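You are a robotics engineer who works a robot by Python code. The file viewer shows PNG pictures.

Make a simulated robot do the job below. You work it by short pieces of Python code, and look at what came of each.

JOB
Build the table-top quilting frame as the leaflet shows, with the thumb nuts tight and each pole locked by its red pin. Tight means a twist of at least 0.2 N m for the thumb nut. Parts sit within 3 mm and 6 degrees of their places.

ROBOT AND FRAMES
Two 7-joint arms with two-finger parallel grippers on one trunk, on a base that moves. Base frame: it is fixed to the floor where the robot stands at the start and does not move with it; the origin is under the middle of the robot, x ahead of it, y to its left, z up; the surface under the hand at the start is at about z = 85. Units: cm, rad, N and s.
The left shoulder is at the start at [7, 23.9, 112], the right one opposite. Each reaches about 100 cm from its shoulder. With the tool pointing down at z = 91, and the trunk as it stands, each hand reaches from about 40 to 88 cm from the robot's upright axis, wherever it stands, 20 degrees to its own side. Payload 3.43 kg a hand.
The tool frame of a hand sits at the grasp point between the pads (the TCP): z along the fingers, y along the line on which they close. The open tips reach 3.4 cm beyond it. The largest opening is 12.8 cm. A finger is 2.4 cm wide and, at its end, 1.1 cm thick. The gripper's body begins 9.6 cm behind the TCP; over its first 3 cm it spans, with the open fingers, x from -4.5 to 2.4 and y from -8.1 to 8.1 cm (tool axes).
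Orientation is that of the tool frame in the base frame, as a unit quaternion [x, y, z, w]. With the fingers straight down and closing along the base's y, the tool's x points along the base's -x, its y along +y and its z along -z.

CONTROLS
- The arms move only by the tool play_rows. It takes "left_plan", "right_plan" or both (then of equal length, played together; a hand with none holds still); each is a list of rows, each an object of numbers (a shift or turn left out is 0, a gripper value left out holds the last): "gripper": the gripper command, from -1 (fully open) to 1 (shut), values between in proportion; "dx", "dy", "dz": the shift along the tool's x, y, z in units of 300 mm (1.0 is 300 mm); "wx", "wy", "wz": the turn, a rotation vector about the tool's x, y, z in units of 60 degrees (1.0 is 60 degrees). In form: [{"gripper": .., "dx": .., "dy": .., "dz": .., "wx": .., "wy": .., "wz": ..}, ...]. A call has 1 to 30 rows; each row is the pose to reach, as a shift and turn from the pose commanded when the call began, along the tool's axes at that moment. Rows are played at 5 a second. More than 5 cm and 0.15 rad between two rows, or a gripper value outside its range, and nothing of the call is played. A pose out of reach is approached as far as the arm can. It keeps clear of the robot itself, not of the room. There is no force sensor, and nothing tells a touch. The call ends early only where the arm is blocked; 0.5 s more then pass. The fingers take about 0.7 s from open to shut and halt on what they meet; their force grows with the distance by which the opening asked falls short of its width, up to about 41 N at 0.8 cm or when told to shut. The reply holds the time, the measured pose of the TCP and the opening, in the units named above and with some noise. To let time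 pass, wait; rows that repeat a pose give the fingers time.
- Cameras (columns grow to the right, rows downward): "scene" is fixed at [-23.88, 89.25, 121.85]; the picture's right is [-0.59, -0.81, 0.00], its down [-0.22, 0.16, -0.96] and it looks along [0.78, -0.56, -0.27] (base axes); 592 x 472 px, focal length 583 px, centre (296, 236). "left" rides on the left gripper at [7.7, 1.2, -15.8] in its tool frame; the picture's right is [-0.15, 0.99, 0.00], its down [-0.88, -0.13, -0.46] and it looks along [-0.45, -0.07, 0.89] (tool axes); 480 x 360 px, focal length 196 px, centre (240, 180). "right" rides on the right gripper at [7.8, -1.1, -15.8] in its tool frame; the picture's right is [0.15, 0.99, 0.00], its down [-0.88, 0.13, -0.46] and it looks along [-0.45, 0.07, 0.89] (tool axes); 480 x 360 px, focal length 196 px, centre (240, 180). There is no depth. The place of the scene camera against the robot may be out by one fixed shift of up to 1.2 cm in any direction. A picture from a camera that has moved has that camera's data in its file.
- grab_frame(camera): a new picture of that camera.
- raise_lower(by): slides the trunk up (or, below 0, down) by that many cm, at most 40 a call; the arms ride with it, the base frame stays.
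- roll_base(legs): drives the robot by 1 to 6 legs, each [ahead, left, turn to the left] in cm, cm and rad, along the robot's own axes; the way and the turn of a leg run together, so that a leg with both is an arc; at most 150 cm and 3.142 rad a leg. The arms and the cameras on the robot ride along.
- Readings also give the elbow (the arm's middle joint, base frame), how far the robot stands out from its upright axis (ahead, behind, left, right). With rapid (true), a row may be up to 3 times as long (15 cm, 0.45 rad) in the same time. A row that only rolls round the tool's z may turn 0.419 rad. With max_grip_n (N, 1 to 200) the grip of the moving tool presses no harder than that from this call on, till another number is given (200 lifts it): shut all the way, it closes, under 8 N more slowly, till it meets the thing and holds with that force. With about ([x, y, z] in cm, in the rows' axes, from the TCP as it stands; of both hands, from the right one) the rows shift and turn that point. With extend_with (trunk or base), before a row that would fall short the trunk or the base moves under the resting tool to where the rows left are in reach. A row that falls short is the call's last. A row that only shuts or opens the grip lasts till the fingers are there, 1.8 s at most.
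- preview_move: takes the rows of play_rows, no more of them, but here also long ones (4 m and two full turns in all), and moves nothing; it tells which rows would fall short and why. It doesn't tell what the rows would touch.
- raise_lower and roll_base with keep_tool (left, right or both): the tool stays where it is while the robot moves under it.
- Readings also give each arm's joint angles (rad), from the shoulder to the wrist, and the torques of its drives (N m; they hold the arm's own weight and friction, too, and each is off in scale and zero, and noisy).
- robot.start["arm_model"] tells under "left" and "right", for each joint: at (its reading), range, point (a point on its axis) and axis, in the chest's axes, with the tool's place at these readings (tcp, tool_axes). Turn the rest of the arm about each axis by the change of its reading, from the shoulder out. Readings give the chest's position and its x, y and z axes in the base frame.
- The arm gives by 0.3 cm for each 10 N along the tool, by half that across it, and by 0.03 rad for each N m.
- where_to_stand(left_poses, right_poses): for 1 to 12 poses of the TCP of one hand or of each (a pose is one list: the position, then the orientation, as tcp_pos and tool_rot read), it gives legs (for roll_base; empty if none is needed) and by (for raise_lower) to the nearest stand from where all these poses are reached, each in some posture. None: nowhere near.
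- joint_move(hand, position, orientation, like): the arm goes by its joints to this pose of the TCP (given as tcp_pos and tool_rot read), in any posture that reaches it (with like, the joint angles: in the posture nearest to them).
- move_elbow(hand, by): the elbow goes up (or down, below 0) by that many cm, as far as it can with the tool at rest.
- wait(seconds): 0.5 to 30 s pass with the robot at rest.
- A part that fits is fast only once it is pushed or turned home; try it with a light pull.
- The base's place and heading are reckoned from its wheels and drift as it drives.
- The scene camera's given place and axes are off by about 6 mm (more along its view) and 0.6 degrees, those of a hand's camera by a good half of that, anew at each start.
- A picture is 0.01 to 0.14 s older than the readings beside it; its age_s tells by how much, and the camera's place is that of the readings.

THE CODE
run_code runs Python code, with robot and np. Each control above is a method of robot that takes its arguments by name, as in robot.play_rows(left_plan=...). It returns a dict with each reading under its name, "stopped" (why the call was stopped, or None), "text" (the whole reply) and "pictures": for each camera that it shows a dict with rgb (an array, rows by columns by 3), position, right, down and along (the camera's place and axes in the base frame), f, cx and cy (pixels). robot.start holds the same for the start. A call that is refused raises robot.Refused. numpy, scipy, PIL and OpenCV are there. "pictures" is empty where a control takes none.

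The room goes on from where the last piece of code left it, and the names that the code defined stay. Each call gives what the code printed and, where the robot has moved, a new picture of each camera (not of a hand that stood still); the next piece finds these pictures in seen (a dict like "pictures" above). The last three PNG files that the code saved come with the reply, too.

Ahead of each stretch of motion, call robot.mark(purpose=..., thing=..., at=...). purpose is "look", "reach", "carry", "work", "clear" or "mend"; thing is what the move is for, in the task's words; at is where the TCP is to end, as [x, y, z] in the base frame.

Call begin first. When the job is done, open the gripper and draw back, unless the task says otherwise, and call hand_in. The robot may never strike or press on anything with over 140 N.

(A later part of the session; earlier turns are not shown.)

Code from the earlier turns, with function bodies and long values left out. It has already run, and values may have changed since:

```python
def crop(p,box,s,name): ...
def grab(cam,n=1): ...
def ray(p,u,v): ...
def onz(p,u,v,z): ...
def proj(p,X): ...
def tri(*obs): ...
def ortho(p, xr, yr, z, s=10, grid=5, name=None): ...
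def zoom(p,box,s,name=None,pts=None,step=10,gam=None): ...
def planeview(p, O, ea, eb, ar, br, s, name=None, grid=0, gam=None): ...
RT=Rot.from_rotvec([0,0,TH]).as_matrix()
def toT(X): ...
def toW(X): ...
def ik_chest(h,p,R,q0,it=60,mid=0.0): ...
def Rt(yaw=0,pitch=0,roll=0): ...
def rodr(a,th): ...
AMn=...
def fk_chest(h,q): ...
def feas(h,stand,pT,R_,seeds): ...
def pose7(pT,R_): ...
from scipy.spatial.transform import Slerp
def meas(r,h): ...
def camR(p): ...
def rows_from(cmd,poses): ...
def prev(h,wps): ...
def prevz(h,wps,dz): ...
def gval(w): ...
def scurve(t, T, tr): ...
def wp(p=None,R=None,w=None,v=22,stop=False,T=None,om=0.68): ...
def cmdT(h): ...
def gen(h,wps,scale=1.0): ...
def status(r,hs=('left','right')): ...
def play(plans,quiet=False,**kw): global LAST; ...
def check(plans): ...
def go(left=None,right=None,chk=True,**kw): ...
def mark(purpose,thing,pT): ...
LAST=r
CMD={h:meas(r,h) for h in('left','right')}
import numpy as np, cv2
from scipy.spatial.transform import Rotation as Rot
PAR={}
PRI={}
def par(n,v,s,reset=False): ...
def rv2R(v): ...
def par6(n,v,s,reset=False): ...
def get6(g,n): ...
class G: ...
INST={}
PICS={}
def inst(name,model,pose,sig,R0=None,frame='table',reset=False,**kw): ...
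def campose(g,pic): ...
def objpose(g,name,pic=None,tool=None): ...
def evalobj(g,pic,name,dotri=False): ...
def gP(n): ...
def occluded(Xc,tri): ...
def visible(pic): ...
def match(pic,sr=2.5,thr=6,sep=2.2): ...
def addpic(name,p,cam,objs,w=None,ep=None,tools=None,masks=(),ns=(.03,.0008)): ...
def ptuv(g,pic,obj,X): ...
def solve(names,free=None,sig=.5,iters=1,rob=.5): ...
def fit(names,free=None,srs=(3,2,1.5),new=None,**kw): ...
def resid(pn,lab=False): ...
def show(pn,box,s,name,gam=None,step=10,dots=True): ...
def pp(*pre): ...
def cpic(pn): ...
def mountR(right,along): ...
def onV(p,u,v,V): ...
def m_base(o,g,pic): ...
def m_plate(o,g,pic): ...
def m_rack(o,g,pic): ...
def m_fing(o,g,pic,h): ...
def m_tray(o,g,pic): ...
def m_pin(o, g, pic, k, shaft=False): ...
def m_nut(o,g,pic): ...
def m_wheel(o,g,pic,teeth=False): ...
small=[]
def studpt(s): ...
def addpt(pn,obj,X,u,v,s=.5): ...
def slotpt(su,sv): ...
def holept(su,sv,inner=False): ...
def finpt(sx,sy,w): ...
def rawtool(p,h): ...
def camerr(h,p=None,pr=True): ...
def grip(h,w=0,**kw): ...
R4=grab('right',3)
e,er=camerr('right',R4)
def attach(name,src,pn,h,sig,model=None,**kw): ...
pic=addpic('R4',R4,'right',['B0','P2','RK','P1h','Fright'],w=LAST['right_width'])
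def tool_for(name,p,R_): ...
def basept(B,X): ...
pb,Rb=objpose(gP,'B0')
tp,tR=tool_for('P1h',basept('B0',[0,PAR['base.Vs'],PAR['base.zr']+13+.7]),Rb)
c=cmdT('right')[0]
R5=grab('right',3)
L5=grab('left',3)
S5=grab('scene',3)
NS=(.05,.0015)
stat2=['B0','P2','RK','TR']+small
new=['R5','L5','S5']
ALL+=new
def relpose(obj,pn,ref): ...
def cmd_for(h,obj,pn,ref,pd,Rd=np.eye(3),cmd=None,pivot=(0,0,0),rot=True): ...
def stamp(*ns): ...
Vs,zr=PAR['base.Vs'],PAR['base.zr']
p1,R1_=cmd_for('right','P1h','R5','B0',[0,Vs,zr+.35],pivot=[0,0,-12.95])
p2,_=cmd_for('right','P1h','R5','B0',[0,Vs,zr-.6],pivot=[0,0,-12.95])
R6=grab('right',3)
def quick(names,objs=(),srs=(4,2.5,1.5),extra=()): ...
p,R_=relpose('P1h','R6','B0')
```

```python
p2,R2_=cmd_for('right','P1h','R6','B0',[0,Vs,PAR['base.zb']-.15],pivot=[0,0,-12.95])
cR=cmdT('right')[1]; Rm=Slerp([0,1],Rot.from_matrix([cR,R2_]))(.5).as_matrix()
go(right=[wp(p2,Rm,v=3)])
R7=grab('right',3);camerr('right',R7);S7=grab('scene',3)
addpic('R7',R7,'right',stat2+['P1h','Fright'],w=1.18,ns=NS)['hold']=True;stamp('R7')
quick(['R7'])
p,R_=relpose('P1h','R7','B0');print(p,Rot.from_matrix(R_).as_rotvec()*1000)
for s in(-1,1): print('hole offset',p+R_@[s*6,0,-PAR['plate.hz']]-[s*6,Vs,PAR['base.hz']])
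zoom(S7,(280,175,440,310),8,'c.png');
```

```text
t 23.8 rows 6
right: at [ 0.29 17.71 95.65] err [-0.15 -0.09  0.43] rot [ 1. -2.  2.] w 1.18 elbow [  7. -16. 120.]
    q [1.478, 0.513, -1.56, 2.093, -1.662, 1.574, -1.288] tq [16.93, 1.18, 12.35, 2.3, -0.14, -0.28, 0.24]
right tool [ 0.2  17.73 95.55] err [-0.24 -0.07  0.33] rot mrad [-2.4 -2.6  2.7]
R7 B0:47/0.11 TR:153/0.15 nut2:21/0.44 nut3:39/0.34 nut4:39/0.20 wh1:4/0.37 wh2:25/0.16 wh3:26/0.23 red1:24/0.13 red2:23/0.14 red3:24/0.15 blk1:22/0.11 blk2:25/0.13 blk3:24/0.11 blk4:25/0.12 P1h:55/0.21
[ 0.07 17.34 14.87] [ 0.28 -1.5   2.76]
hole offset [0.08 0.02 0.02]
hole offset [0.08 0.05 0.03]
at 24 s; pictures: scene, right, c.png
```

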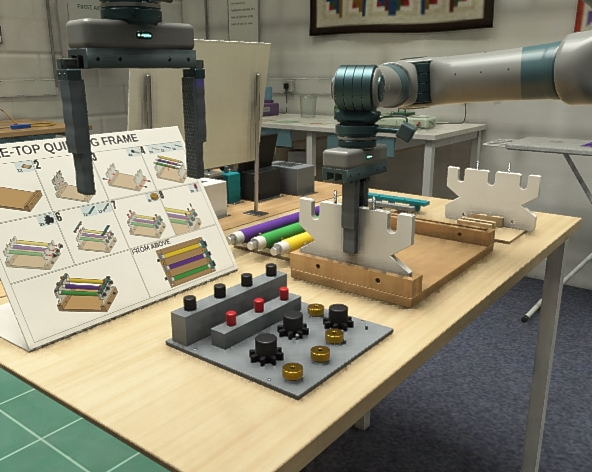

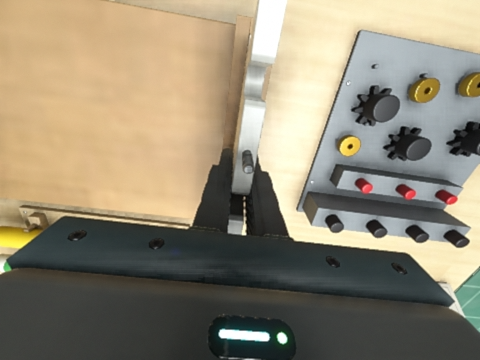

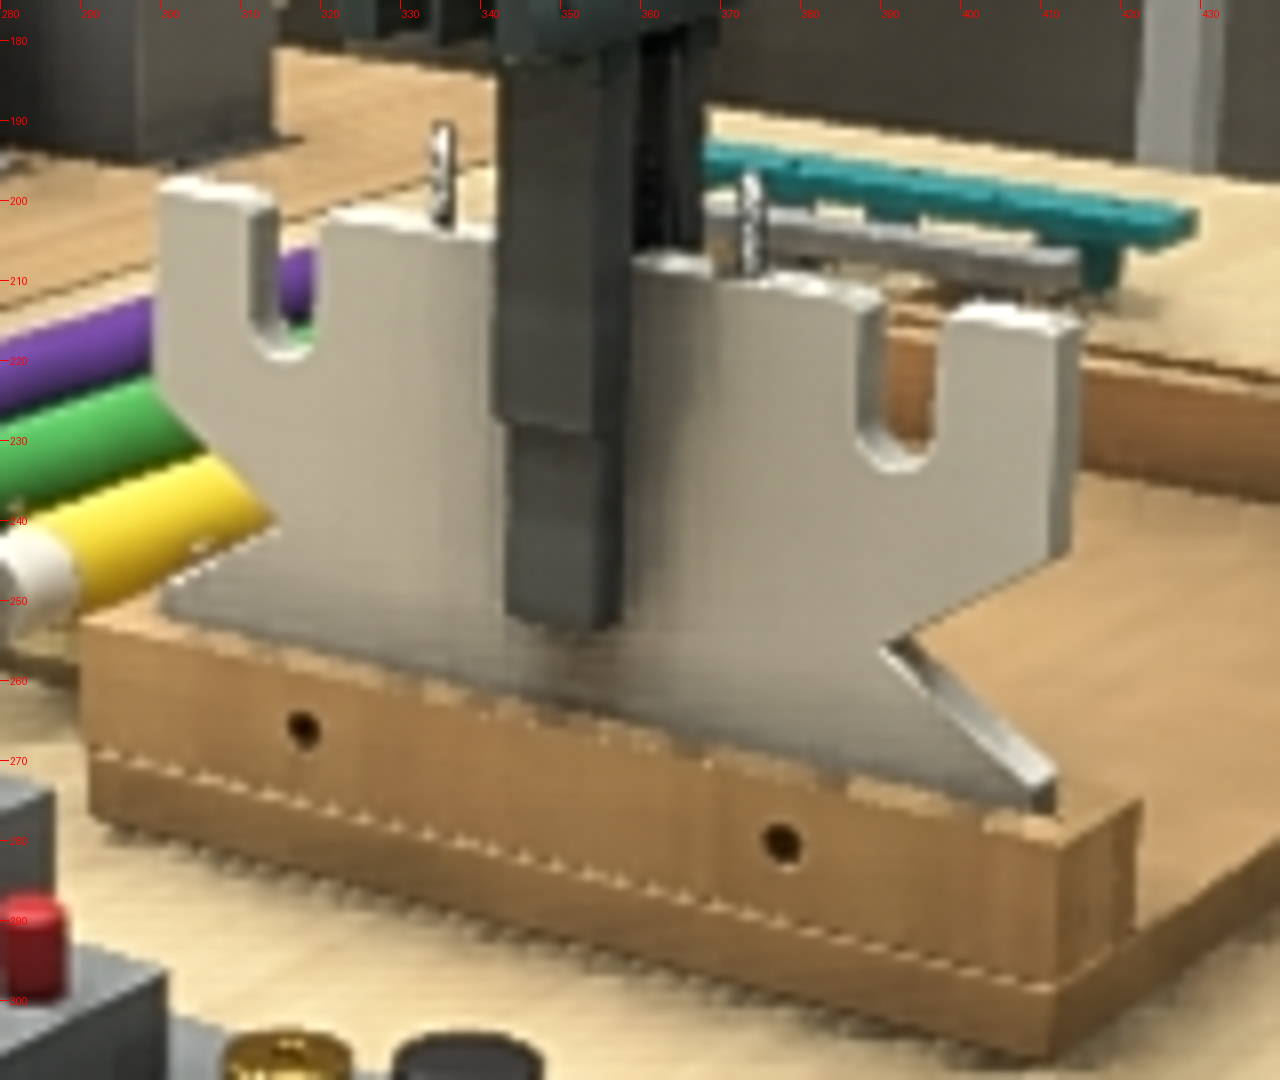

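```python
fit(ALL+['R6','R7'],new=['R6','R7'],srs=(1.5,)); ALL+=['R6','R7']; pp('P2','B0','P1h')
inst('PL','plate',[0,Vs,14.85,0,0,0],[.06,.06,.06,.015,.002,.003],frame='B0')
c,cR=cmdT('right')
mark('clear','side plate',c+[0,0,10.5])
e=np.array([-.2,-.02,.08]); er=np.array([-.0005,.003,0])
g=objpose(gP,'P2')[0]+[0,0,-4.4]; Rg=rv2R([0,0,PAR['P2.c']]-er)@Rt()
go(right=[wp(w=3.8,T=.3,stop=True),wp(c+[0,0,5],v=15)],chk=False,quiet=True)
mark('reach','side plate',g)
go(right=[wp(c+[0,0,12],v=20),wp(g-e+[0,0,12.5],Rg,v=23),wp(g-e,v=13)])
R8=grab('right',3); camerr('right',R8)
stat3=['B0','PL','RK','TR']+small
addpic('R8',R8,'right',stat3+['P2','Fright'],w=3.83,ns=NS);stamp('R8');quick(['R8'],['P2']);pp('P2')
print('tool',campose(gP,PICS['R8'])[2][0])
```

```text
P2 x=-3.423(0.045) y=-38.016(0.034) z=98.658(0.061) a=-0.0022(0.002) b=0.0003(0.002) c=-0.0016(0.002)
B0 x=0.438(0.037) y=0.431(0.021) z=85.087(0.139) a=-0.0003(0.000) b=0.0001(0.000) c=0.0070(0.001)
P1h x=-0.095(0.032) y=0.029(0.011) z=-4.330(0.055) a=0.0043(0.001) b=-0.0036(0.002) c=-0.0033(0.001)
t 31.5 rows 21
right: at [ -3.36 -38.12  94.36] err [-0.13 -0.12  0.18] rot [1. 3. 3.] w 3.8 elbow [-34. -52. 123.]
    q [1.463, 1.888, -1.623, 2.129, -1.623, 1.415, -2.616] tq [2.77, 4.23, 14.05, 2.72, -0.02, 0.19, 0.3]
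right tool [ -3.35 -38.04  94.44] err [-0.13 -0.05  0.26] rot mrad [4.3 0.  2.1]
R8 B0:79/0.06 P2:76/0.21 Fright:35/0.32
P2 x=-3.425(0.033) y=-38.029(0.040) z=98.583(0.097) a=-0.0044(0.002) b=-0.0006(0.005) c=-0.0040(0.002)
tool [ -3.34 -38.08  94.39]
at 32 s; pictures: scene, right
```

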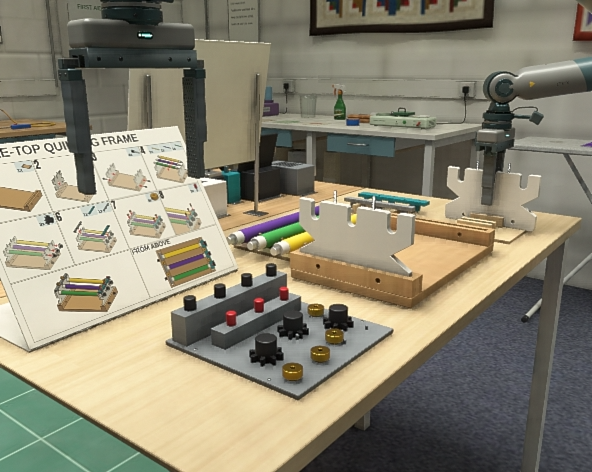

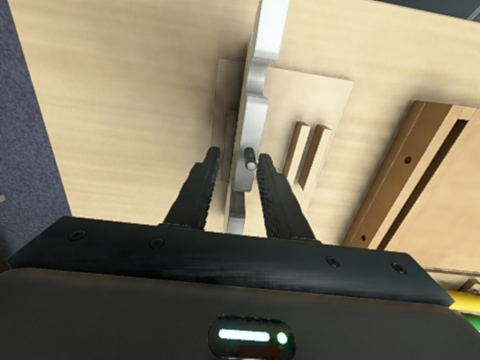

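```python
ALL.append('R8')
grip('right',0)
attach('P2h','P2','R8','right',[.05,.03,.08,.003,.004,.002])
v=get6(gP,'P1h');INST['P2h']['R0']=rv2R(v[3:])@INST['P1h']['R0'];par('P2h.y',v[1],.03,True)
tp,tR=tool_for('P2h',basept('B0',[0,-Vs,zr+12.95+.6]),objpose(gP,'B0')[1]); print(tp)
e=np.array([-.15,-.06,.15]); er=np.array([.001,.002,.001])
c=cmdT('right')[0]
mark('carry','side plate',tp-[0,0,3.7])
go(right=[wp(c+[0,0,7.3],v=12),wp(tp-e+[0,0,1.8],rv2R(-er)@tR,v=18),wp(tp-e,v=5)])
R9=grab('right',3);S9=grab('scene',3);camerr('right',R9)
addpic('R9',R9,'right',stat3+['P2h','Fright'],w=1.18,ns=NS)['hold']=True
addpic('S9',S9,'scene',stat3+['P2h','Fright'],tools={'right':'R9'});stamp('R9')
ALL+=['R9','S9'];quick(['R9','S9'],['P2h','PL']);fit(ALL,new=['R9','S9'],srs=(1.5,));pp('P2h','PL','n.R9')
p,R_=relpose('P2h','R9','B0');print(Rot.from_matrix(R_).as_rotvec()*1000)
for s in(-1,1): print('bottom corner',p+R_@[s*11,0,-12.95]-[s*11,-PAR['base.Vs'],PAR['base.zr']])
show('R9',(180,0,480,240),4.5,'a.png');show('S9',(370,130,520,260),8,'c.png');
```

```text
t 32.1 rows 1
right: at [ -3.34 -38.11  94.37] err [-0.12 -0.11  0.19] rot [3. 2. 1.] w 1.2 elbow [-34. -52. 123.]
    q [1.463, 1.887, -1.623, 2.128, -1.623, 1.415, -2.613] tq [2.58, 3.47, 14.14, 3.15, -0.08, -0.19, 0.04]
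[  0.61 -16.89  99.32]
t 35.2 rows 13
right: at [  0.71 -16.91  99.19] err [-0.05 -0.08  0.02] rot [ 0. -3. -1.] w 1.21 elbow [-15. -47. 122.]
    q [1.431, 1.435, -1.396, 2.339, -1.562, 1.602, -1.958] tq [9.36, 4.23, 12.9, 2.57, -0.13, -0.1, 0.02]
right tool [  0.63 -16.91  99.31] err [-0.13 -0.08  0.14] rot mrad [ 1.6 -4.9 -2.2]
R9 B0:102/0.14 PL:9/0.21 P2h:67/0.25
S9 B0:131/0.15 PL:85/0.20 TR:143/0.09 nut1:40/0.25 nut2:40/0.20 nut3:36/0.41 nut4:36/0.13 wh1:23/0.26 wh2:21/0.11 wh3:24/0.19 red1:25/0.22 red2:25/0.20 red3:23/0.23 blk1:23/0.13 blk2:24/0.16 blk3:23/0.11 blk4:20/0.17 P2h:70/0.25
P2h x=0.064(0.028) y=0.040(0.012) z=-4.173(0.051) a=0.0007(0.002) b=0.0026(0.002) c=0.0008(0.001)
PL x=0.061(0.021) y=17.372(0.038) z=14.850(0.055) a=-0.0014(0.007) b=-0.0009(0.001) c=0.0008(0.002)
n.R9 x=-0.034(0.025) y=0.005(0.026) z=-0.005(0.033) a=-0.0009(0.001) b=0.0016(0.001) c=0.0006(0.001)
[-1.09 -2.58 -3.38]
bottom corner [-0.    0.01  0.54]
bottom corner [-0.   -0.06  0.6 ]
at 35 s; pictures: scene, right, a.png, c.png
```

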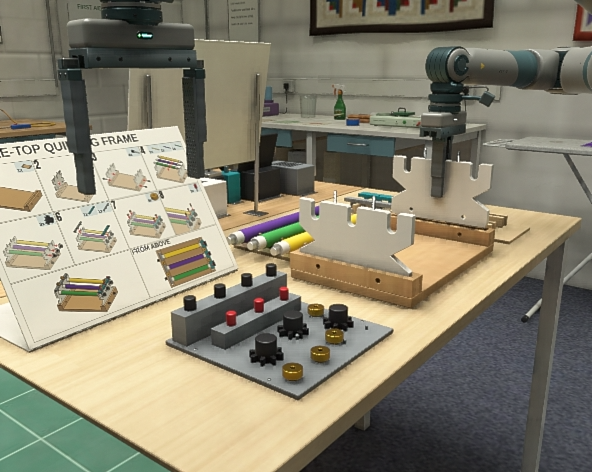

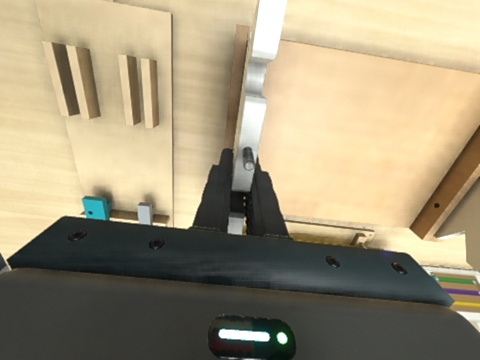

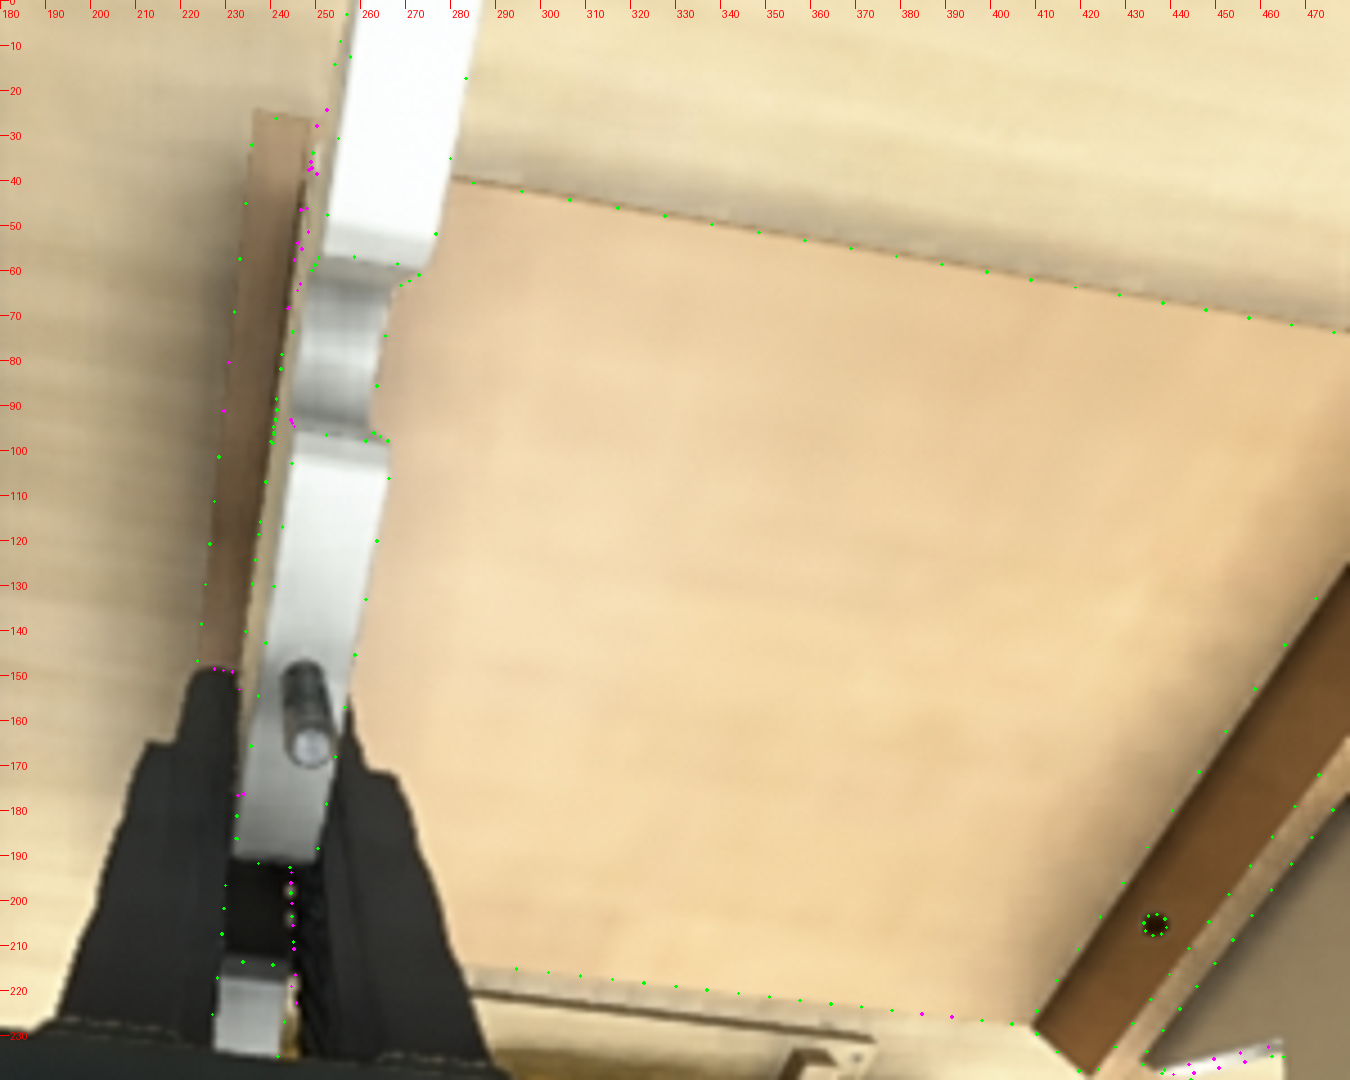

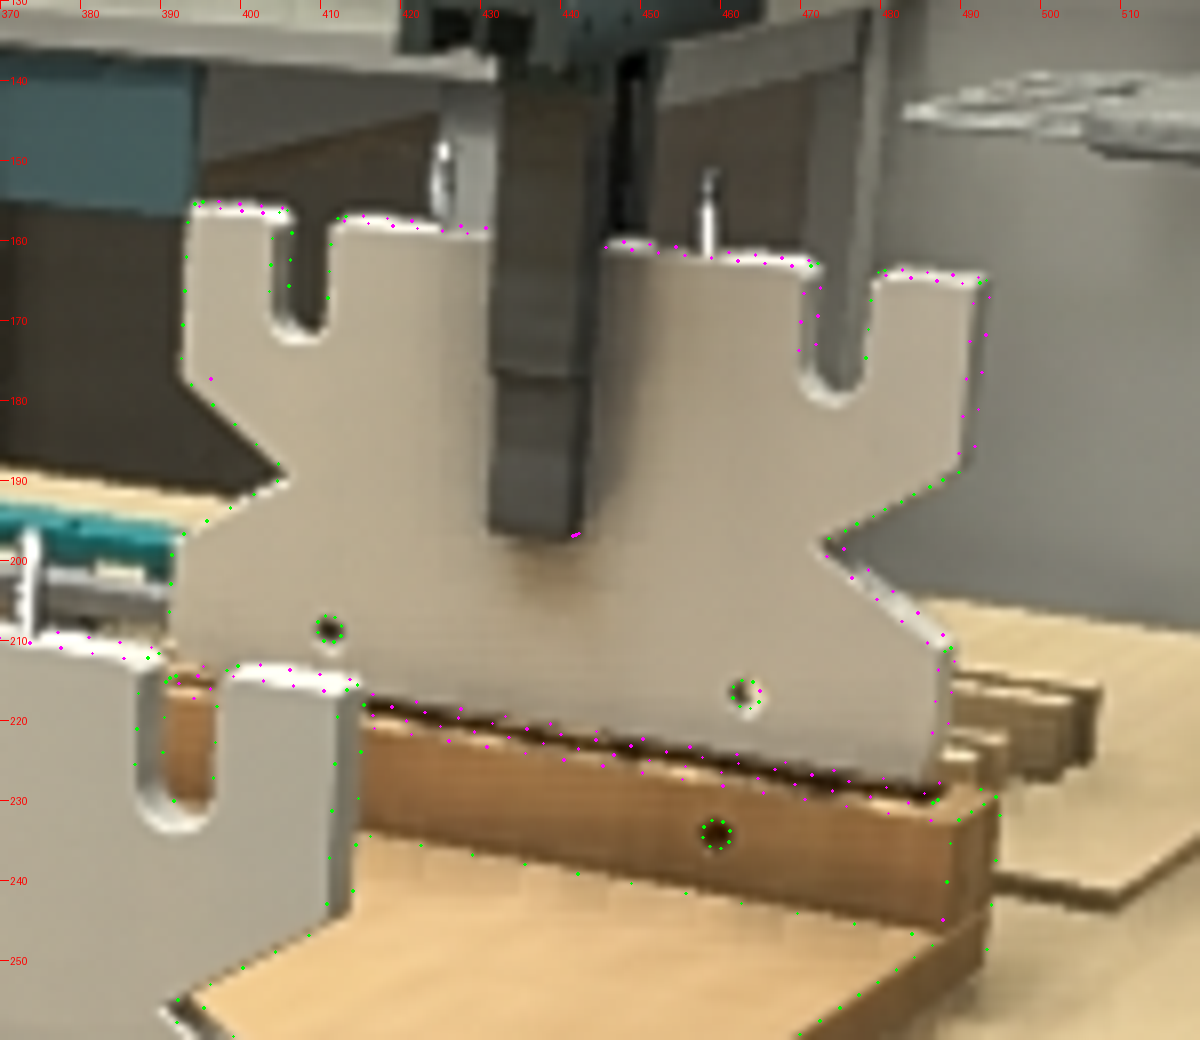

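```python
Vs,zr=PAR['base.Vs'],PAR['base.zr']
p1,R1_=cmd_for('right','P2h','R9','B0',[0,-Vs,zr+.25],pivot=[0,0,-12.95])
p2,_=cmd_for('right','P2h','R9','B0',[0,-Vs,zr-.6],pivot=[0,0,-12.95])
go(right=[wp(p1,R1_,v=2,T=.3),wp(p2,v=2)])
def snap(name,h,objs,hold=False,n=3,fitobjs=(),srs=(4,2.5,1.5),do=True,tools=None):
    p=grab(h,n); globals()[name]=p
    pic=addpic(name,p,h,list(objs)+(['F'+h] if h!='scene' else []),w=LAST[h+'_width'] if h!='scene' else None,ns=NS,tools=tools);pic['hold']=hold;stamp(name)
    if h!='scene': camerr(h,p)
    if do: quick([name],fitobjs,srs)
    return pic
snap('R10','right',stat3+['P2h'],True)
p,R_=relpose('P2h','R10','B0');print(Rot.from_matrix(R_).as_rotvec()*1000)
bc=[p+R_@[s*11,0,-12.95]-[s*11,-Vs,zr] for s in(-1,1)];print(bc)
if max(b[2] for b in bc)<-.35:
    p2,R2_=cmd_for('right','P2h','R10','B0',[0,-Vs,PAR['base.zb']-.15],pivot=[0,0,-12.95])
    cR=cmdT('right')[1]; Rm=Slerp([0,1],Rot.from_matrix([cR,R2_]))(.5).as_matrix()
    go(right=[wp(p2,Rm,v=3)])
    snap('R11','right',stat3+['P2h'],True)
    p,R_=relpose('P2h','R11','B0');print(p,Rot.from_matrix(R_).as_rotvec()*1000)
    for s in(-1,1): print('hole offset',p+R_@[s*6,0,-PAR['plate.hz']]-[s*6,-Vs,PAR['base.hz']])
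for k in small: print(k,get6(gP,k)[:3])
```

```text
t 36.6 rows 6
right: at [  0.64 -16.84  97.96] err [-0.15 -0.03 -0.04] rot [-3. -6.  3.] w 1.21 elbow [-16. -47. 122.]
    q [1.405, 1.433, -1.41, 2.339, -1.59, 1.58, -1.963] tq [9.2, 3.92, 13.77, 2.71, -0.03, -0.04, 0.17]
right tool [  0.69 -16.89  98.11] err [-0.1  -0.08  0.11] rot mrad [ 0.  -6.4  0.5]
R10 B0:96/0.13 PL:8/0.13 P2h:66/0.24
[-1.38 -1.83  3.4 ]
[array([-0.06, -0.03, -0.66]), array([-0.06,  0.04, -0.62])]
t 38.1 rows 6
right: at [  0.75 -16.77  95.78] err [-0.11  0.06  0.35] rot [ 2. -8.  5.] w 1.21 elbow [-16. -47. 121.]
    q [1.356, 1.433, -1.435, 2.328, -1.646, 1.525, -1.972] tq [8.5, 4.82, 11.72, 2.31, 0.27, 0.36, 0.14]
right tool [  0.82 -16.81  95.72] err [-0.04  0.02  0.29] rot mrad [ 3.7 -7.8  5.3]
R11 B0:90/0.19 PL:1/0.35 P2h:57/0.38
[  0.1  -17.29  14.82] [ 3.03 -2.65  4.16]
hole offset [ 0.13  0.03 -0.04]
hole offset [ 0.13  0.08 -0.01]
nut1 [-10.59  48.75  87.14]
nut2 [-10.62  42.95  87.1 ]
nut3 [-9.19 37.52 87.17]
nut4 [-1.83 31.62 87.04]
wh1 [-4.84 46.9  88.65]
wh2 [-3.03 38.89 88.64]
wh3 [-6.74 32.86 88.64]
red1 [ 2.39 45.77 89.81]
red2 [ 2.36 39.98 89.81]
red3 [ 2.33 34.18 89.82]
blk1 [ 7.41 48.65 91.78]
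blk2 [ 7.38 42.85 91.79]
blk3 [ 7.36 37.06 91.78]
blk4 [ 7.33 31.25 91.79]
at 38 s; pictures: scene, right
```

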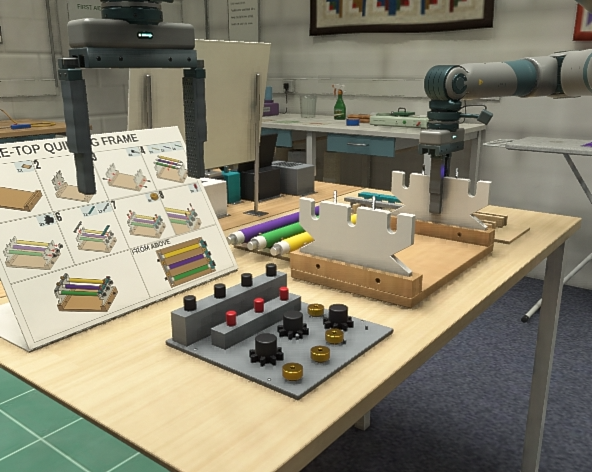

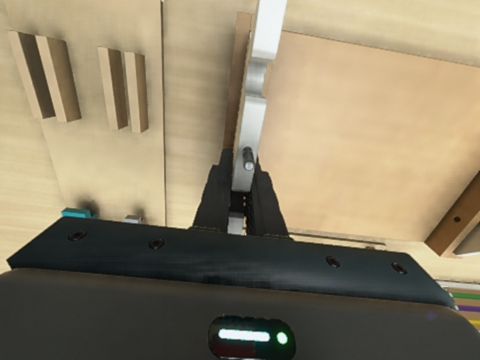

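```python
ALL+=['R10']
def slant(yaw,a,top,depth,back=.35):
    """tool pose for an upright part whose top is at `top`; the finger's low corner ends `depth` under the top"""
    ar=np.radians(a); c=np.array([-1.2,0,3.4]); f=np.array([np.cos(ar),0,np.sin(ar)]); up=np.array([np.sin(ar),0,-np.cos(ar)])
    o=c-back*f+depth*up; R_=Rt(yaw,-a); return np.array(top)-R_@o,R_,o
top=get6(gP,'blk1')[:3]
for yaw in(-150,-165,-180):
    g,Rg,o=slant(yaw,60,top,1.47)
    Ri=Rt(-90,30); hole=basept('B0',[6,PAR['base.Vo'],PAR['base.hz']]); pi_=hole+[0,1.75,0]-Ri@o
    print(yaw,g,o,pi_)
    print(prev('left',[((0,53,108),Rt(yaw/2-5,-15)),(g+[-3,0,4],Rg),(g,Rg),(g+[0,0,6],Rg),(pi_+[0,8,10],Ri),(pi_+[0,4.4,0],Ri),(pi_,Ri),(pi_+[-12,6,8],Ri),(pi_+[-12,0,0],Ri)]))
    q=LAST['left_joint angles']
    for p_,R_ in[((0,53,108),Rt(yaw/2-5,-15)),(g,Rg),(pi_+[0,4.4,0],Ri),(pi_+[-12,0,0],Ri)]:
        Ch=np.array(LAST['chest axes']).T; q,n,pts=ik_chest('left',Ch.T@(toW(p_)-LAST['chest position']),Ch.T@RT@R_,q,mid=.05); print('   ',q,round(n,4),toT(Ch@pts[3]+LAST['chest position']))
```

```text
-150 [ 5.68 47.65 93.05] [-0.1   0.    2.36] [ 6.32 22.67 90.62]
left hand would fall short: row 2, 3, 4, 5, 6, 7, 8, 9 (row 2: joint 1, 2 at its end (1 is at the shoulder); short by 8.0 cm and 0.925 rad; another posture of the arm reaches the last pose; with extend_with the robot looks for a place from which the rows are in reach)
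    [-0.98  2.55  0.94  1.84  1.83 -1.41 -0.62] 0.0 [-24.57  66.18 141.67]
    [-1.14  2.56  0.67  2.27  0.36 -1.57 -0.64] 0.5635 [-22.09  67.34 135.55]
    [-1.14  2.56  0.86  1.76  2.33 -0.54 -1.06] 0.6032 [-21.95  67.   136.03]
    [-1.14  2.56  0.87  2.13  1.71 -0.4  -0.36] 0.478 [-21.94  66.99 136.05]
-165 [ 5.48 48.13 93.05] [-0.1   0.    2.36] [ 6.32 22.67 90.62]
left hand would fall short: row 2, 3, 4, 5, 6, 7, 8, 9 (row 2: joint 1, 2 at its end (1 is at the shoulder); short by 3.6 cm and 0.436 rad; another posture of the arm reaches the last pose; with extend_with the robot looks for a place from which the rows are in reach)
    [-0.97  2.54  0.93  1.87  1.81 -1.39 -0.73] 0.0 [-25.03  66.39 141.93]
    [-1.14  2.56  0.55  2.28  0.09 -1.34 -0.73] 0.3679 [-22.24  67.59 135.26]
    [-1.14  2.56  0.86  1.76  2.33 -0.54 -1.06] 0.6032 [-21.95  67.   136.03]
    [-1.14  2.56  0.87  2.13  1.71 -0.4  -0.36] 0.478 [-21.94  66.99 136.05]
-180 [ 5.41 48.65 93.05] [-0.1   0.    2.36] [ 6.32 22.67 90.62]
left hand would fall short: row 3, 5, 6, 7, 8, 9 (row 3: joint 1, 2 at its end (1 is at the shoulder); short by 2.4 cm and 0.0 rad; another posture of the arm reaches the last pose; with extend_with the robot looks for a place from which the rows are in reach)
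    [-0.95  2.53  0.92  1.9   1.78 -1.36 -0.83] 0.0 [-25.54  66.63 142.19]
    [-1.14  2.56  0.41  2.24 -0.2  -1.08 -0.73] 0.1691 [-22.45  67.88 134.97]
    [-1.14  2.56  0.86  1.76  2.33 -0.54 -1.06] 0.6032 [-21.95  67.   136.03]
    [-1.14  2.56  0.87  2.13  1.71 -0.4  -0.36] 0.478 [-21.94  66.99 136.05]
at 38 s; pictures: scene
```

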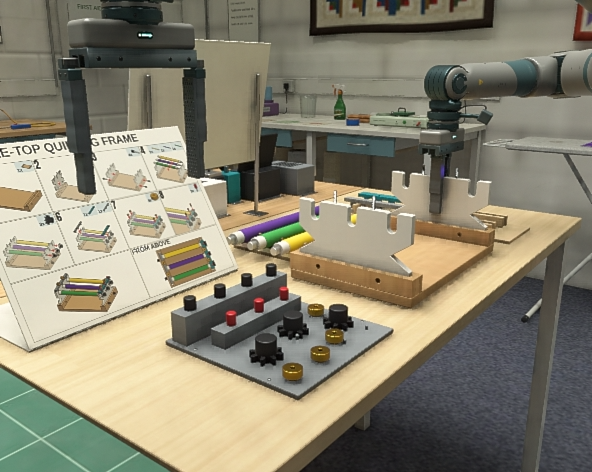

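```python
def chest(): return np.array(LAST['chest position']),np.array(LAST['chest axes']).T
def ikT(h,p,R_,q0,**kw):
    c,Ch=chest(); q,n,pts=ik_chest(h,Ch.T@(toW(p)-c),Ch.T@RT@R_,q0,**kw); return q,n,toT(pts@Ch.T+c)
def margin(h,q): rg=AMn[h]['rg']; return np.minimum(q-rg[:,0],rg[:,1]-q).min()
def postures(h,p,R_,N=60,seed=0,zmin=100):
    rs=np.random.RandomState(seed);rg=AMn[h]['rg'];out=[]
    for i in range(N):
        q,n,pts=ikT(h,p,R_,rs.uniform(rg[:,0]*.8,rg[:,1]*.8),it=50)
        if n<1e-3 and pts[3][2]>zmin: out.append((pts[3][2],margin(h,q),q,pts[3]))
    for z,m,q,e in sorted(out,key=lambda a:a[0]):
        if m>.08: print(f'  m {m:.2f}',q,np.round(e))
for yaw in (-180,-210):
    g,Rg,o=slant(yaw,60,top,1.47); print('pick',yaw); postures('left',g,Rg,N=90,zmin=96)
print('ins'); postures('left',pi_+[-12,4.4,0],Ri,N=90)
```

```text
pick -180
  m 0.28 [ 0.55  0.82 -0.83  2.23  0.24 -1.11 -2.27] [-40.  70.  97.]
  m 0.28 [ 0.62  0.86 -0.93  2.23  0.22 -1.09 -2.18] [-39.  72.  99.]
  m 0.28 [ 0.75  0.91 -1.1   2.23  0.19 -1.07 -2.06] [-38.  73. 102.]
  m 0.28 [ 0.76  0.91 -1.11  2.23  0.18 -1.07 -2.05] [-38.  73. 103.]
  m 0.28 [ 0.76  0.91 -1.11  2.23  0.18 -1.07 -2.05] [-38.  73. 103.]
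  m 0.28 [ 0.81  0.93 -1.18  2.23  0.17 -1.06 -2.  ] [-38.  74. 104.]
  m 0.28 [ 0.82  0.93 -1.19  2.23  0.17 -1.06 -1.99] [-38.  74. 104.]
  m 0.28 [ 0.89  0.94 -1.28  2.23  0.15 -1.05 -1.93] [-37.  74. 106.]
  m 0.28 [ 0.91  0.94 -1.3   2.23  0.15 -1.05 -1.91] [-37.  74. 106.]
  m 0.28 [ 1.04  0.96 -1.47  2.23  0.12 -1.04 -1.81] [-36.  75. 109.]
  m 0.28 [ 1.19  0.96 -1.67  2.23  0.08 -1.03 -1.68] [-34.  76. 112.]
  m 0.28 [ 1.35  0.94 -1.87  2.23  0.04 -1.02 -1.54] [-32.  76. 116.]
  m 0.28 [ 1.59  0.87 -2.19  2.23 -0.04 -1.02 -1.3 ] [-29.  75. 121.]
  m 0.25 [ 1.69  0.82 -2.32  2.23 -0.07 -1.02 -1.19] [-27.  74. 124.]
pick -210
  m 0.50 [ 0.43  0.83 -0.5   2.01 -2.03  0.84 -0.15] [-43.  70.  96.]
  m 0.50 [ 0.63  0.98 -0.83  2.01 -2.05  0.62  0.01] [-43.  74. 103.]
  m 0.50 [ 0.7   1.02 -0.94  2.01 -2.06  0.56  0.06] [-42.  75. 105.]
  m 0.50 [ 0.7   1.02 -0.94  2.01 -2.06  0.56  0.07] [-42.  75. 105.]
  m 0.50 [ 0.82  1.05 -1.11  2.01 -2.1   0.49  0.15] [-42.  76. 108.]
  m 0.15 [ 1.    1.08 -1.34  2.01  0.96 -0.39 -2.85] [-41.  77. 111.]
  m 0.21 [ 1.06  1.09 -1.42  2.01  0.92 -0.36 -2.79] [-40.  77. 112.]
  m 0.49 [ 1.24  1.09 -1.65  2.01 -2.38  0.29  0.56] [-39.  78. 115.]
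  m 0.50 [ 1.34  1.09 -1.79  2.01  0.62 -0.25 -2.4 ] [-38.  78. 117.]
  m 0.50 [ 1.37  1.08 -1.83  2.01  0.57 -0.24 -2.34] [-38.  78. 117.]
  m 0.50 [ 1.44  1.07 -1.92  2.01  0.42 -0.22 -2.17] [-37.  78. 119.]
  m 0.50 [ 1.47  1.07 -1.96  2.01  0.36 -0.21 -2.1 ] [-37.  78. 119.]
  m 0.50 [ 1.49  1.06 -1.98  2.01  0.32 -0.21 -2.05] [-37.  78. 119.]
  m 0.50 [ 1.53  1.05 -2.04  2.01  0.19 -0.2  -1.91] [-36.  78. 120.]
  m 0.23 [ 1.74  0.98 -2.34  2.01 -0.51 -0.23 -1.13] [-34.  77. 125.]
  m 0.16 [ 1.78  0.95 -2.4   2.01 -0.64 -0.25 -0.98] [-33.  76. 126.]
  m 0.12 [ 1.8   0.93 -2.44  2.01 -0.7  -0.27 -0.89] [-32.  76. 126.]
ins
  m 0.43 [ 0.95  0.57 -1.11  2.08  1.41 -1.43 -0.51] [-25.  65. 102.]
  m 0.43 [ 0.96  0.57 -1.12  2.08  1.42 -1.42 -0.51] [-25.  65. 102.]
  m 0.43 [ 1.02  0.6  -1.2   2.08  1.44 -1.35 -0.5 ] [-24.  66. 104.]
  m 0.34 [ 1.16  0.63 -1.38  2.08 -1.65  1.21  2.66] [-23.  68. 108.]
at 38 s; pictures: none, as the robot has not moved
```

```python
def fkT(h,q):
    c,Ch=chest(); p,R_,pts,_=fk_chest(h,q); return toT(Ch@p+c),RT.T@Ch@R_,toT(pts@Ch.T+c)
g,Rg,o=slant(-180,60,top,1.47)
pre=g+[-3,0,7]
q1,n,pts=ikT('left',pre,Rg,[1.2,0.96,-1.67,2.23,0.08,-1.03,-1.68]);print(q1,n,pts[3])
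q0=np.array(LAST['left_joint angles'])
for s in np.linspace(0,1,11):
    p,R_,pts=fkT('left',q0+(q1-q0)*s); print(p,R_[:,2],'wrist',np.round(pts[5]),'elbow',np.round(pts[3]))
q=q1
for p_,R_ in[(g,Rg),(g+[0,0,6],Rg),(pi_+[0,12,10],Rt(-110,10)),(pi_+[0,4.4,0],Ri),(pi_,Ri),(pi_+[-12,0,0],Ri)]:
    q,n,pts=ikT('left',p_,R_,q); print(q,round(n,4),pts[3])
```

```text
[ 1.32  1.03 -1.64  2.4   0.24 -1.12 -1.73] 1.4057761777615446e-07 [-35.91  77.03 116.18]
[  4.46  56.62 112.96] [ 0.  0. -1.] wrist [  4.  57. 137.] elbow [-27.  67. 143.]
[ -1.52  70.71 115.72] [ 0.06  0.21 -0.97] wrist [ -3.  66. 139.] elbow [-36.  70. 146.]
[ -9.54  81.33 116.25] [ 0.08  0.36 -0.93] wrist [-11.  73. 138.] elbow [-44.  73. 145.]
[-17.12  87.91 113.6 ] [ 0.08  0.43 -0.9 ] wrist [-19.  78. 135.] elbow [-52.  75. 142.]
[-21.99  90.5  108.31] [ 0.1   0.45 -0.89] wrist [-24.  80. 129.] elbow [-57.  76. 137.]
[-22.82  89.48 101.94] [ 0.16  0.45 -0.88] wrist [-27.  79. 123.] elbow [-60.  78. 130.]
[-19.62  85.32  96.41] [ 0.27  0.42 -0.86] wrist [-26.  75. 117.] elbow [-59.  78. 124.]
[-13.58  78.5   93.25] [ 0.43  0.37 -0.82] wrist [-24.  70. 113.] elbow [-56.  79. 119.]
[-6.61 69.56 93.17] [ 0.6   0.29 -0.75] wrist [-21.  63. 111.] elbow [-50.  79. 115.]
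[-0.78 59.27 95.83] [ 0.75  0.17 -0.63] wrist [-19.  55. 111.] elbow [-43.  78. 114.]
[  2.41  48.64 100.05] [ 0.87 -0.   -0.5 ] wrist [-18.  49. 112.] elbow [-36.  77. 116.]
[ 1.2   0.96 -1.67  2.23  0.08 -1.03 -1.68] 0.0 [-34.09  75.57 112.3 ]
[ 1.32  0.98 -1.65  2.3   0.24 -1.07 -1.73] 0.0002 [-33.94  76.26 115.76]
[ 1.42  0.44 -1.3   1.66  1.6  -1.69 -0.99] 0.0 [-15.21  62.46 117.17]
[ 1.14  0.44 -1.24  1.67  1.54 -1.34 -0.74] 0.0 [-18.09  61.89 106.84]
[ 1.15  0.37 -1.26  1.67  1.51 -1.32 -0.66] 0.0 [-16.26  59.23 106.51]
[ 1.08  0.52 -1.29  2.08  1.4  -1.3  -0.39] 0.0 [-20.99  64.02 105.04]
at 38 s; pictures: none, as the robot has not moved
```

```python
pre=g+[-.5,0,9]
q1,n,pts=ikT('left',pre,Rg,[1.25,0.96,-1.67,2.23,0.08,-1.03,-1.68]);print(q1,n,pts[3])
mark('reach','black pin',g)
try:
    r=robot.joint_move(hand='left',position=[float(x) for x in toW(pre)],orientation=[float(x) for x in Rot.from_matrix(RT@Rg).as_quat()],like=[float(x) for x in q1])
    LAST=r; print(r['text'])
    if not r['stopped']: CMD['left']=(toW(pre),RT@Rg)
    status(r)
except robot.Refused as ex: print('refused',ex)
```

```text
[ 1.39  1.   -1.65  2.34  0.32 -1.1  -1.74] 8.274830641407647e-08 [-34.13  76.62 117.78]
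time_s: 45.5
left_tcp_pos: [43.65, 56.25, 102.03]
left_tool_rot: [0.858, 0.128, 0.492, -0.075]
left_width: 12.8
left_joint angles: [1.393, 0.997, -1.625, 2.356, 0.335, -1.119, -1.759]
left_joint torques: [13.52, 2.37, 6.9, 3.2, -0.7, 0.09, 0.04]
left_elbow: [-2.0, 71.97, 117.11]
right_tcp_pos: [58.81, -7.71, 95.73]
right_tool_rot: [-0.152, 0.988, 0.002, 0.001]
right_width: 1.21
right_joint angles: [1.438, 1.433, -1.511, 2.328, -1.635, 1.524, -1.969]
right_joint torques: [7.4, 3.23, 10.52, 2.61, 0.09, -0.39, 0.19]
right_elbow: [52.08, -40.82, 121.18]
trunk travel left (down, up): [-70.4, 23.6]
robot x, y, heading: [3.05, 5.17, 0.584]
stands out: [67.7, 29.9, 65.1, 73.4]
chest position: [2.79, 5.31, 121.93]
chest axes: [[0.8364, 0.5481, -0.0026], [-0.5481, 0.8364, 0.0004], [0.0024, 0.001, 1.0]]
left: at [  4.93  48.62 102.03] err [ 0.02 -0.03 -0.02] rot [3. 5. 0.] w 12.8 elbow [-34.  77. 117.]
    q [1.393, 0.997, -1.625, 2.356, 0.335, -1.119, -1.759] tq [13.52, 2.37, 6.9, 3.2, -0.7, 0.09, 0.04]
right: at [  0.66 -16.98  95.73] err [-0.2  -0.15  0.3 ] rot [-2. -9.  3.] w 1.21 elbow [-15. -47. 121.]
    q [1.438, 1.433, -1.511, 2.328, -1.635, 1.524, -1.969] tq [7.4, 3.23, 10.52, 2.61, 0.09, -0.39, 0.19]
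at 45 s; pictures: scene, left
```

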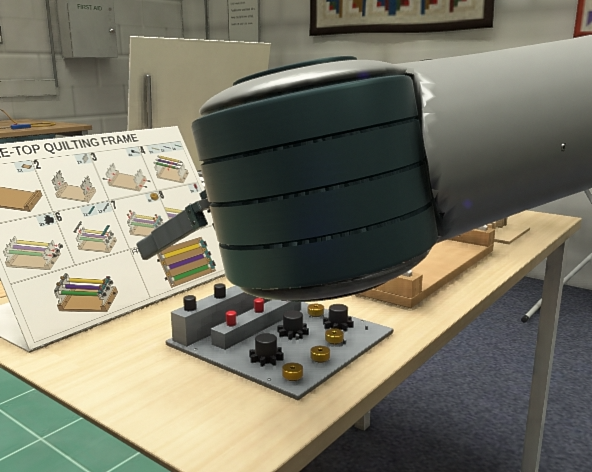

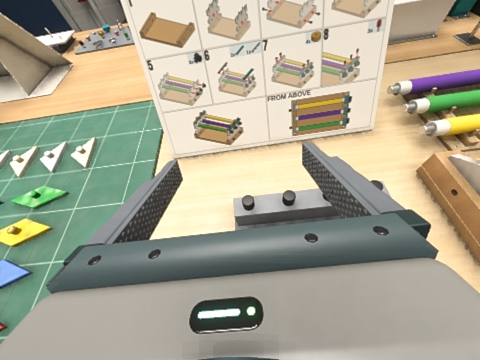

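```python
inst('PR','plate',[0.03,-Vs,14.85,0,0,0],[.06,.06,.06,.015,.002,.003],frame='B0')
stat4=['B0','PL','PR','TR']+small
snap('L12','left',stat4)
ALL+=['L12'];fit(ALL,new=['L12'],srs=(2,1.5));pp('he.left','he.right','fin','n.L12','blk1','blk2','blk','tray')
show('L12',(200,120,480,250),5,'a.png')
zoom(L12,(120,0,400,160),5,'b.png',step=0);
```

```text
left tool [  4.83  48.84 101.92] err [-0.09  0.19 -0.13] rot mrad [1.  3.5 2.2]
L12 B0:25/0.26 PL:10/0.42 TR:27/0.11 blk1:24/0.16 blk2:24/0.18 blk3:5/0.21 Fleft:36/0.08
he.left x=-0.143(0.037) y=-0.108(0.022) z=0.028(0.052) a=-0.0009(0.001) b=-0.0005(0.001) c=-0.0049(0.001)
he.right x=-0.546(0.029) y=0.125(0.014) z=0.731(0.046) a=-0.0026(0.001) b=0.0027(0.001) c=0.0023(0.001)
fin x=1.227(0.022) xb=1.088(0.032) z=3.397(0.040) d=0.089(0.012) sl=0.004(0.005)
n.L12 x=-0.041(0.042) y=-0.087(0.030) z=-0.041(0.041) a=-0.0000(0.001) b=0.0006(0.001) c=-0.0008(0.001)
blk1 x=7.456(0.033) y=48.676(0.026) z=91.826(0.045) a=0.0000(0.000) b=0.0000(0.000) c=0.0000(0.000)
blk2 x=7.429(0.032) y=42.876(0.024) z=91.831(0.045) a=0.0000(0.000) b=0.0000(0.000) c=0.0000(0.000)
blk r=0.853(0.004) h=1.731(0.016) sr=0.350(0.000) sl=4.000(0.000)
tray u0=-13.787(0.039) u1=9.462(0.112) v0=28.564(0.032) v1=51.612(0.038) z=85.730(0.044) bu=7.222(0.036) bw=1.489(0.006) bv0=29.048(0.024) bv1=50.987(0.028) bz=90.052(0.044) ru=2.232(0.036) rw=1.314(0.005) rv0=31.548(0.025) rv1=48.482(0.030) rz=88.089(0.044)
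at 45 s; pictures: a.png, b.png
```

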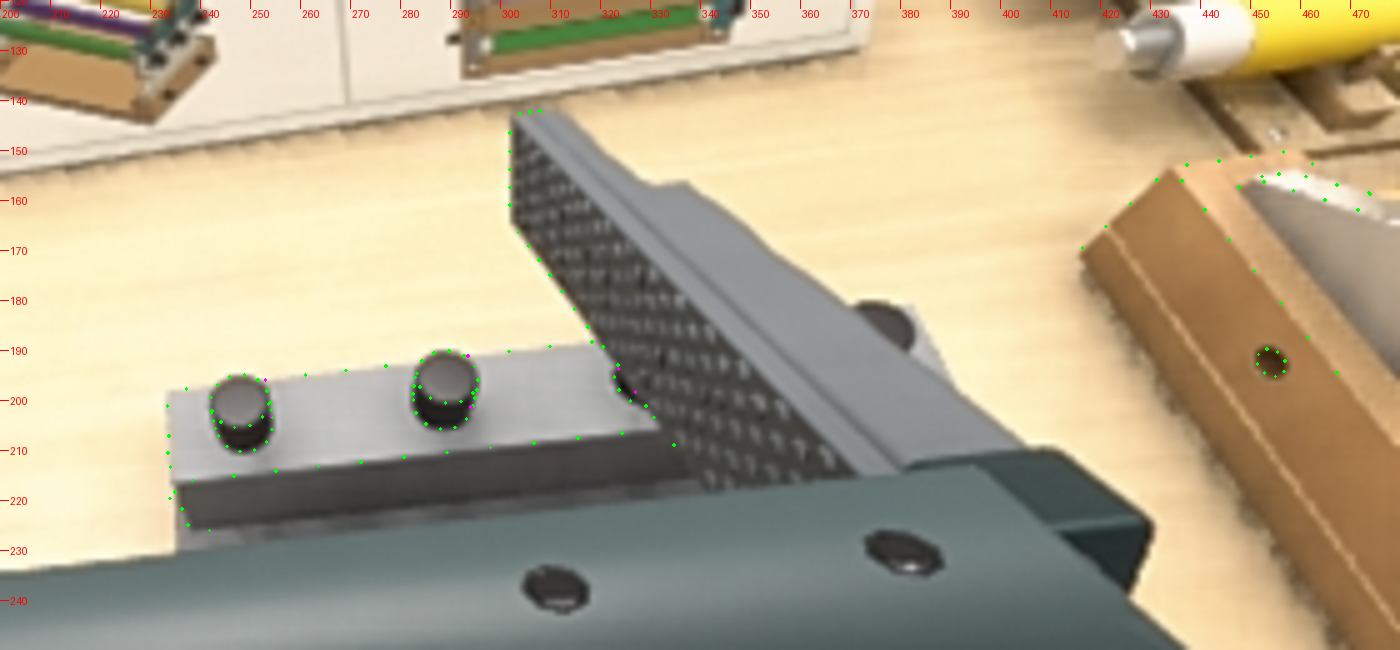

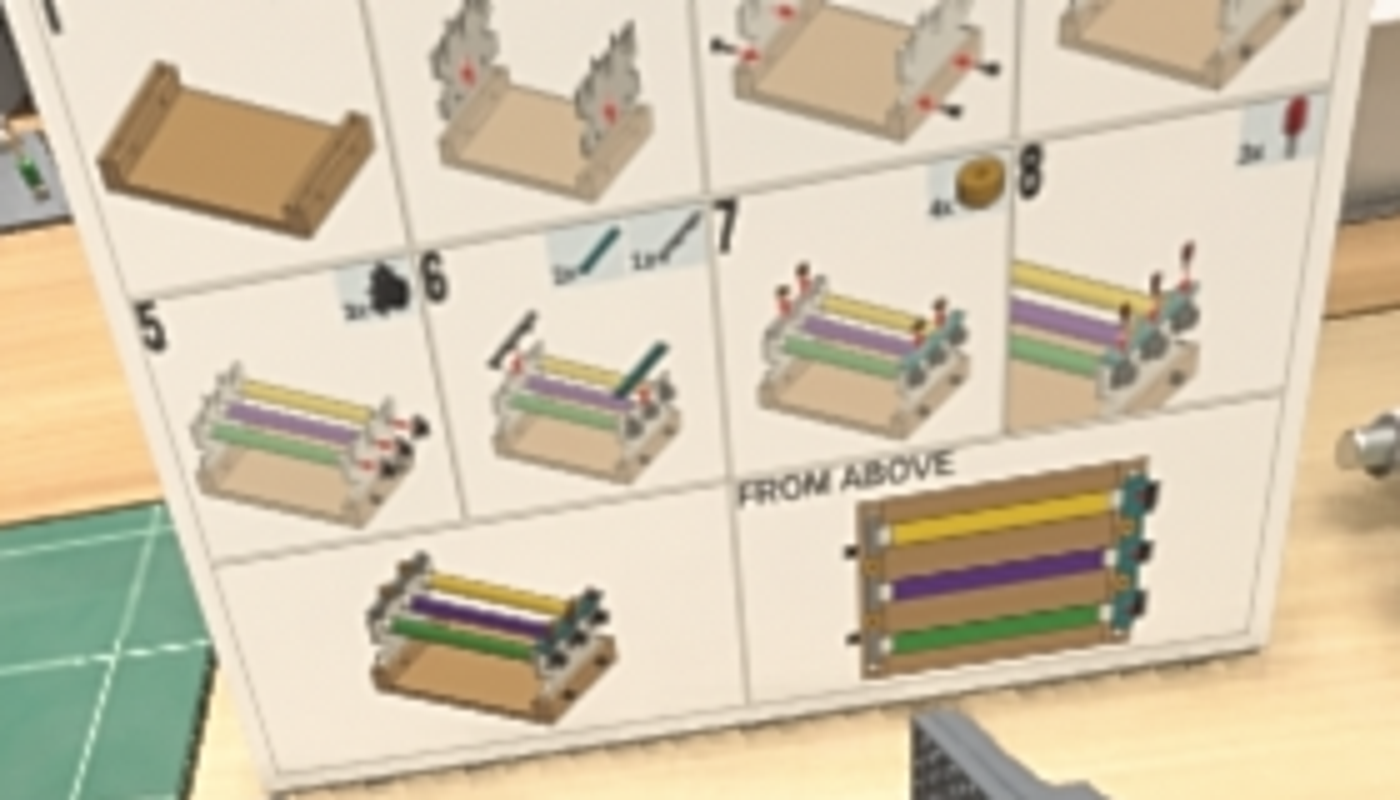

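```python
def tool(pn): return campose(gP,PICS[pn])[2]
def bias(pn):
    h=PICS[pn]['cam'];tp,tR=tool(pn);cp,cR=PICS[pn]['cmd'][h]; return tp-cp,Rot.from_matrix(tR@cR.T).as_rotvec()
e,er=bias('L12');print(e,er*1000)
top=get6(gP,'blk1')[:3]
g,Rg,o=slant(-180,60,top,1.5)
mark('reach','black pin',g)
go(left=[wp(g-e+[0,0,3.5],rv2R(-er*.6)@Rg,w=3.6,v=9),wp(g-e,v=6)])
snap('L13','left',stat4);print('tool - goal',tool('L13')[0]-g,bias('L13'))
show('L13',(140,80,360,240),6,'a.png');
```

```text
[-0.13  0.11 -0.17] [0.97 4.14 1.33]
t 47.4 rows 8
left: at [ 5.5  48.65 93.29] err [-0.09  0.08  0.05] rot [ 1.  1. -0.] w 3.59 elbow [-34.  76. 112.]
    q [1.201, 0.958, -1.66, 2.251, 0.087, -1.045, -1.688] tq [13.16, 3.67, 6.35, 4.43, -0.83, 0.04, 0.12]
left tool [ 5.31 48.7  93.22] err [-0.29  0.13 -0.02] rot mrad [2.  0.8 0.7]
L13 B0:3/0.37 TR:67/0.16 red1:1/0.34 red2:12/0.24 red3:11/0.18 blk1:25/0.35 blk2:20/0.28 blk3:25/0.22 blk4:24/0.18 Fleft:39/0.23
tool - goal [-0.08  0.    0.1 ] (array([-0.2 ,  0.11, -0.08]), array([0., 0., 0.]))
at 47 s; pictures: scene, left, a.png
```

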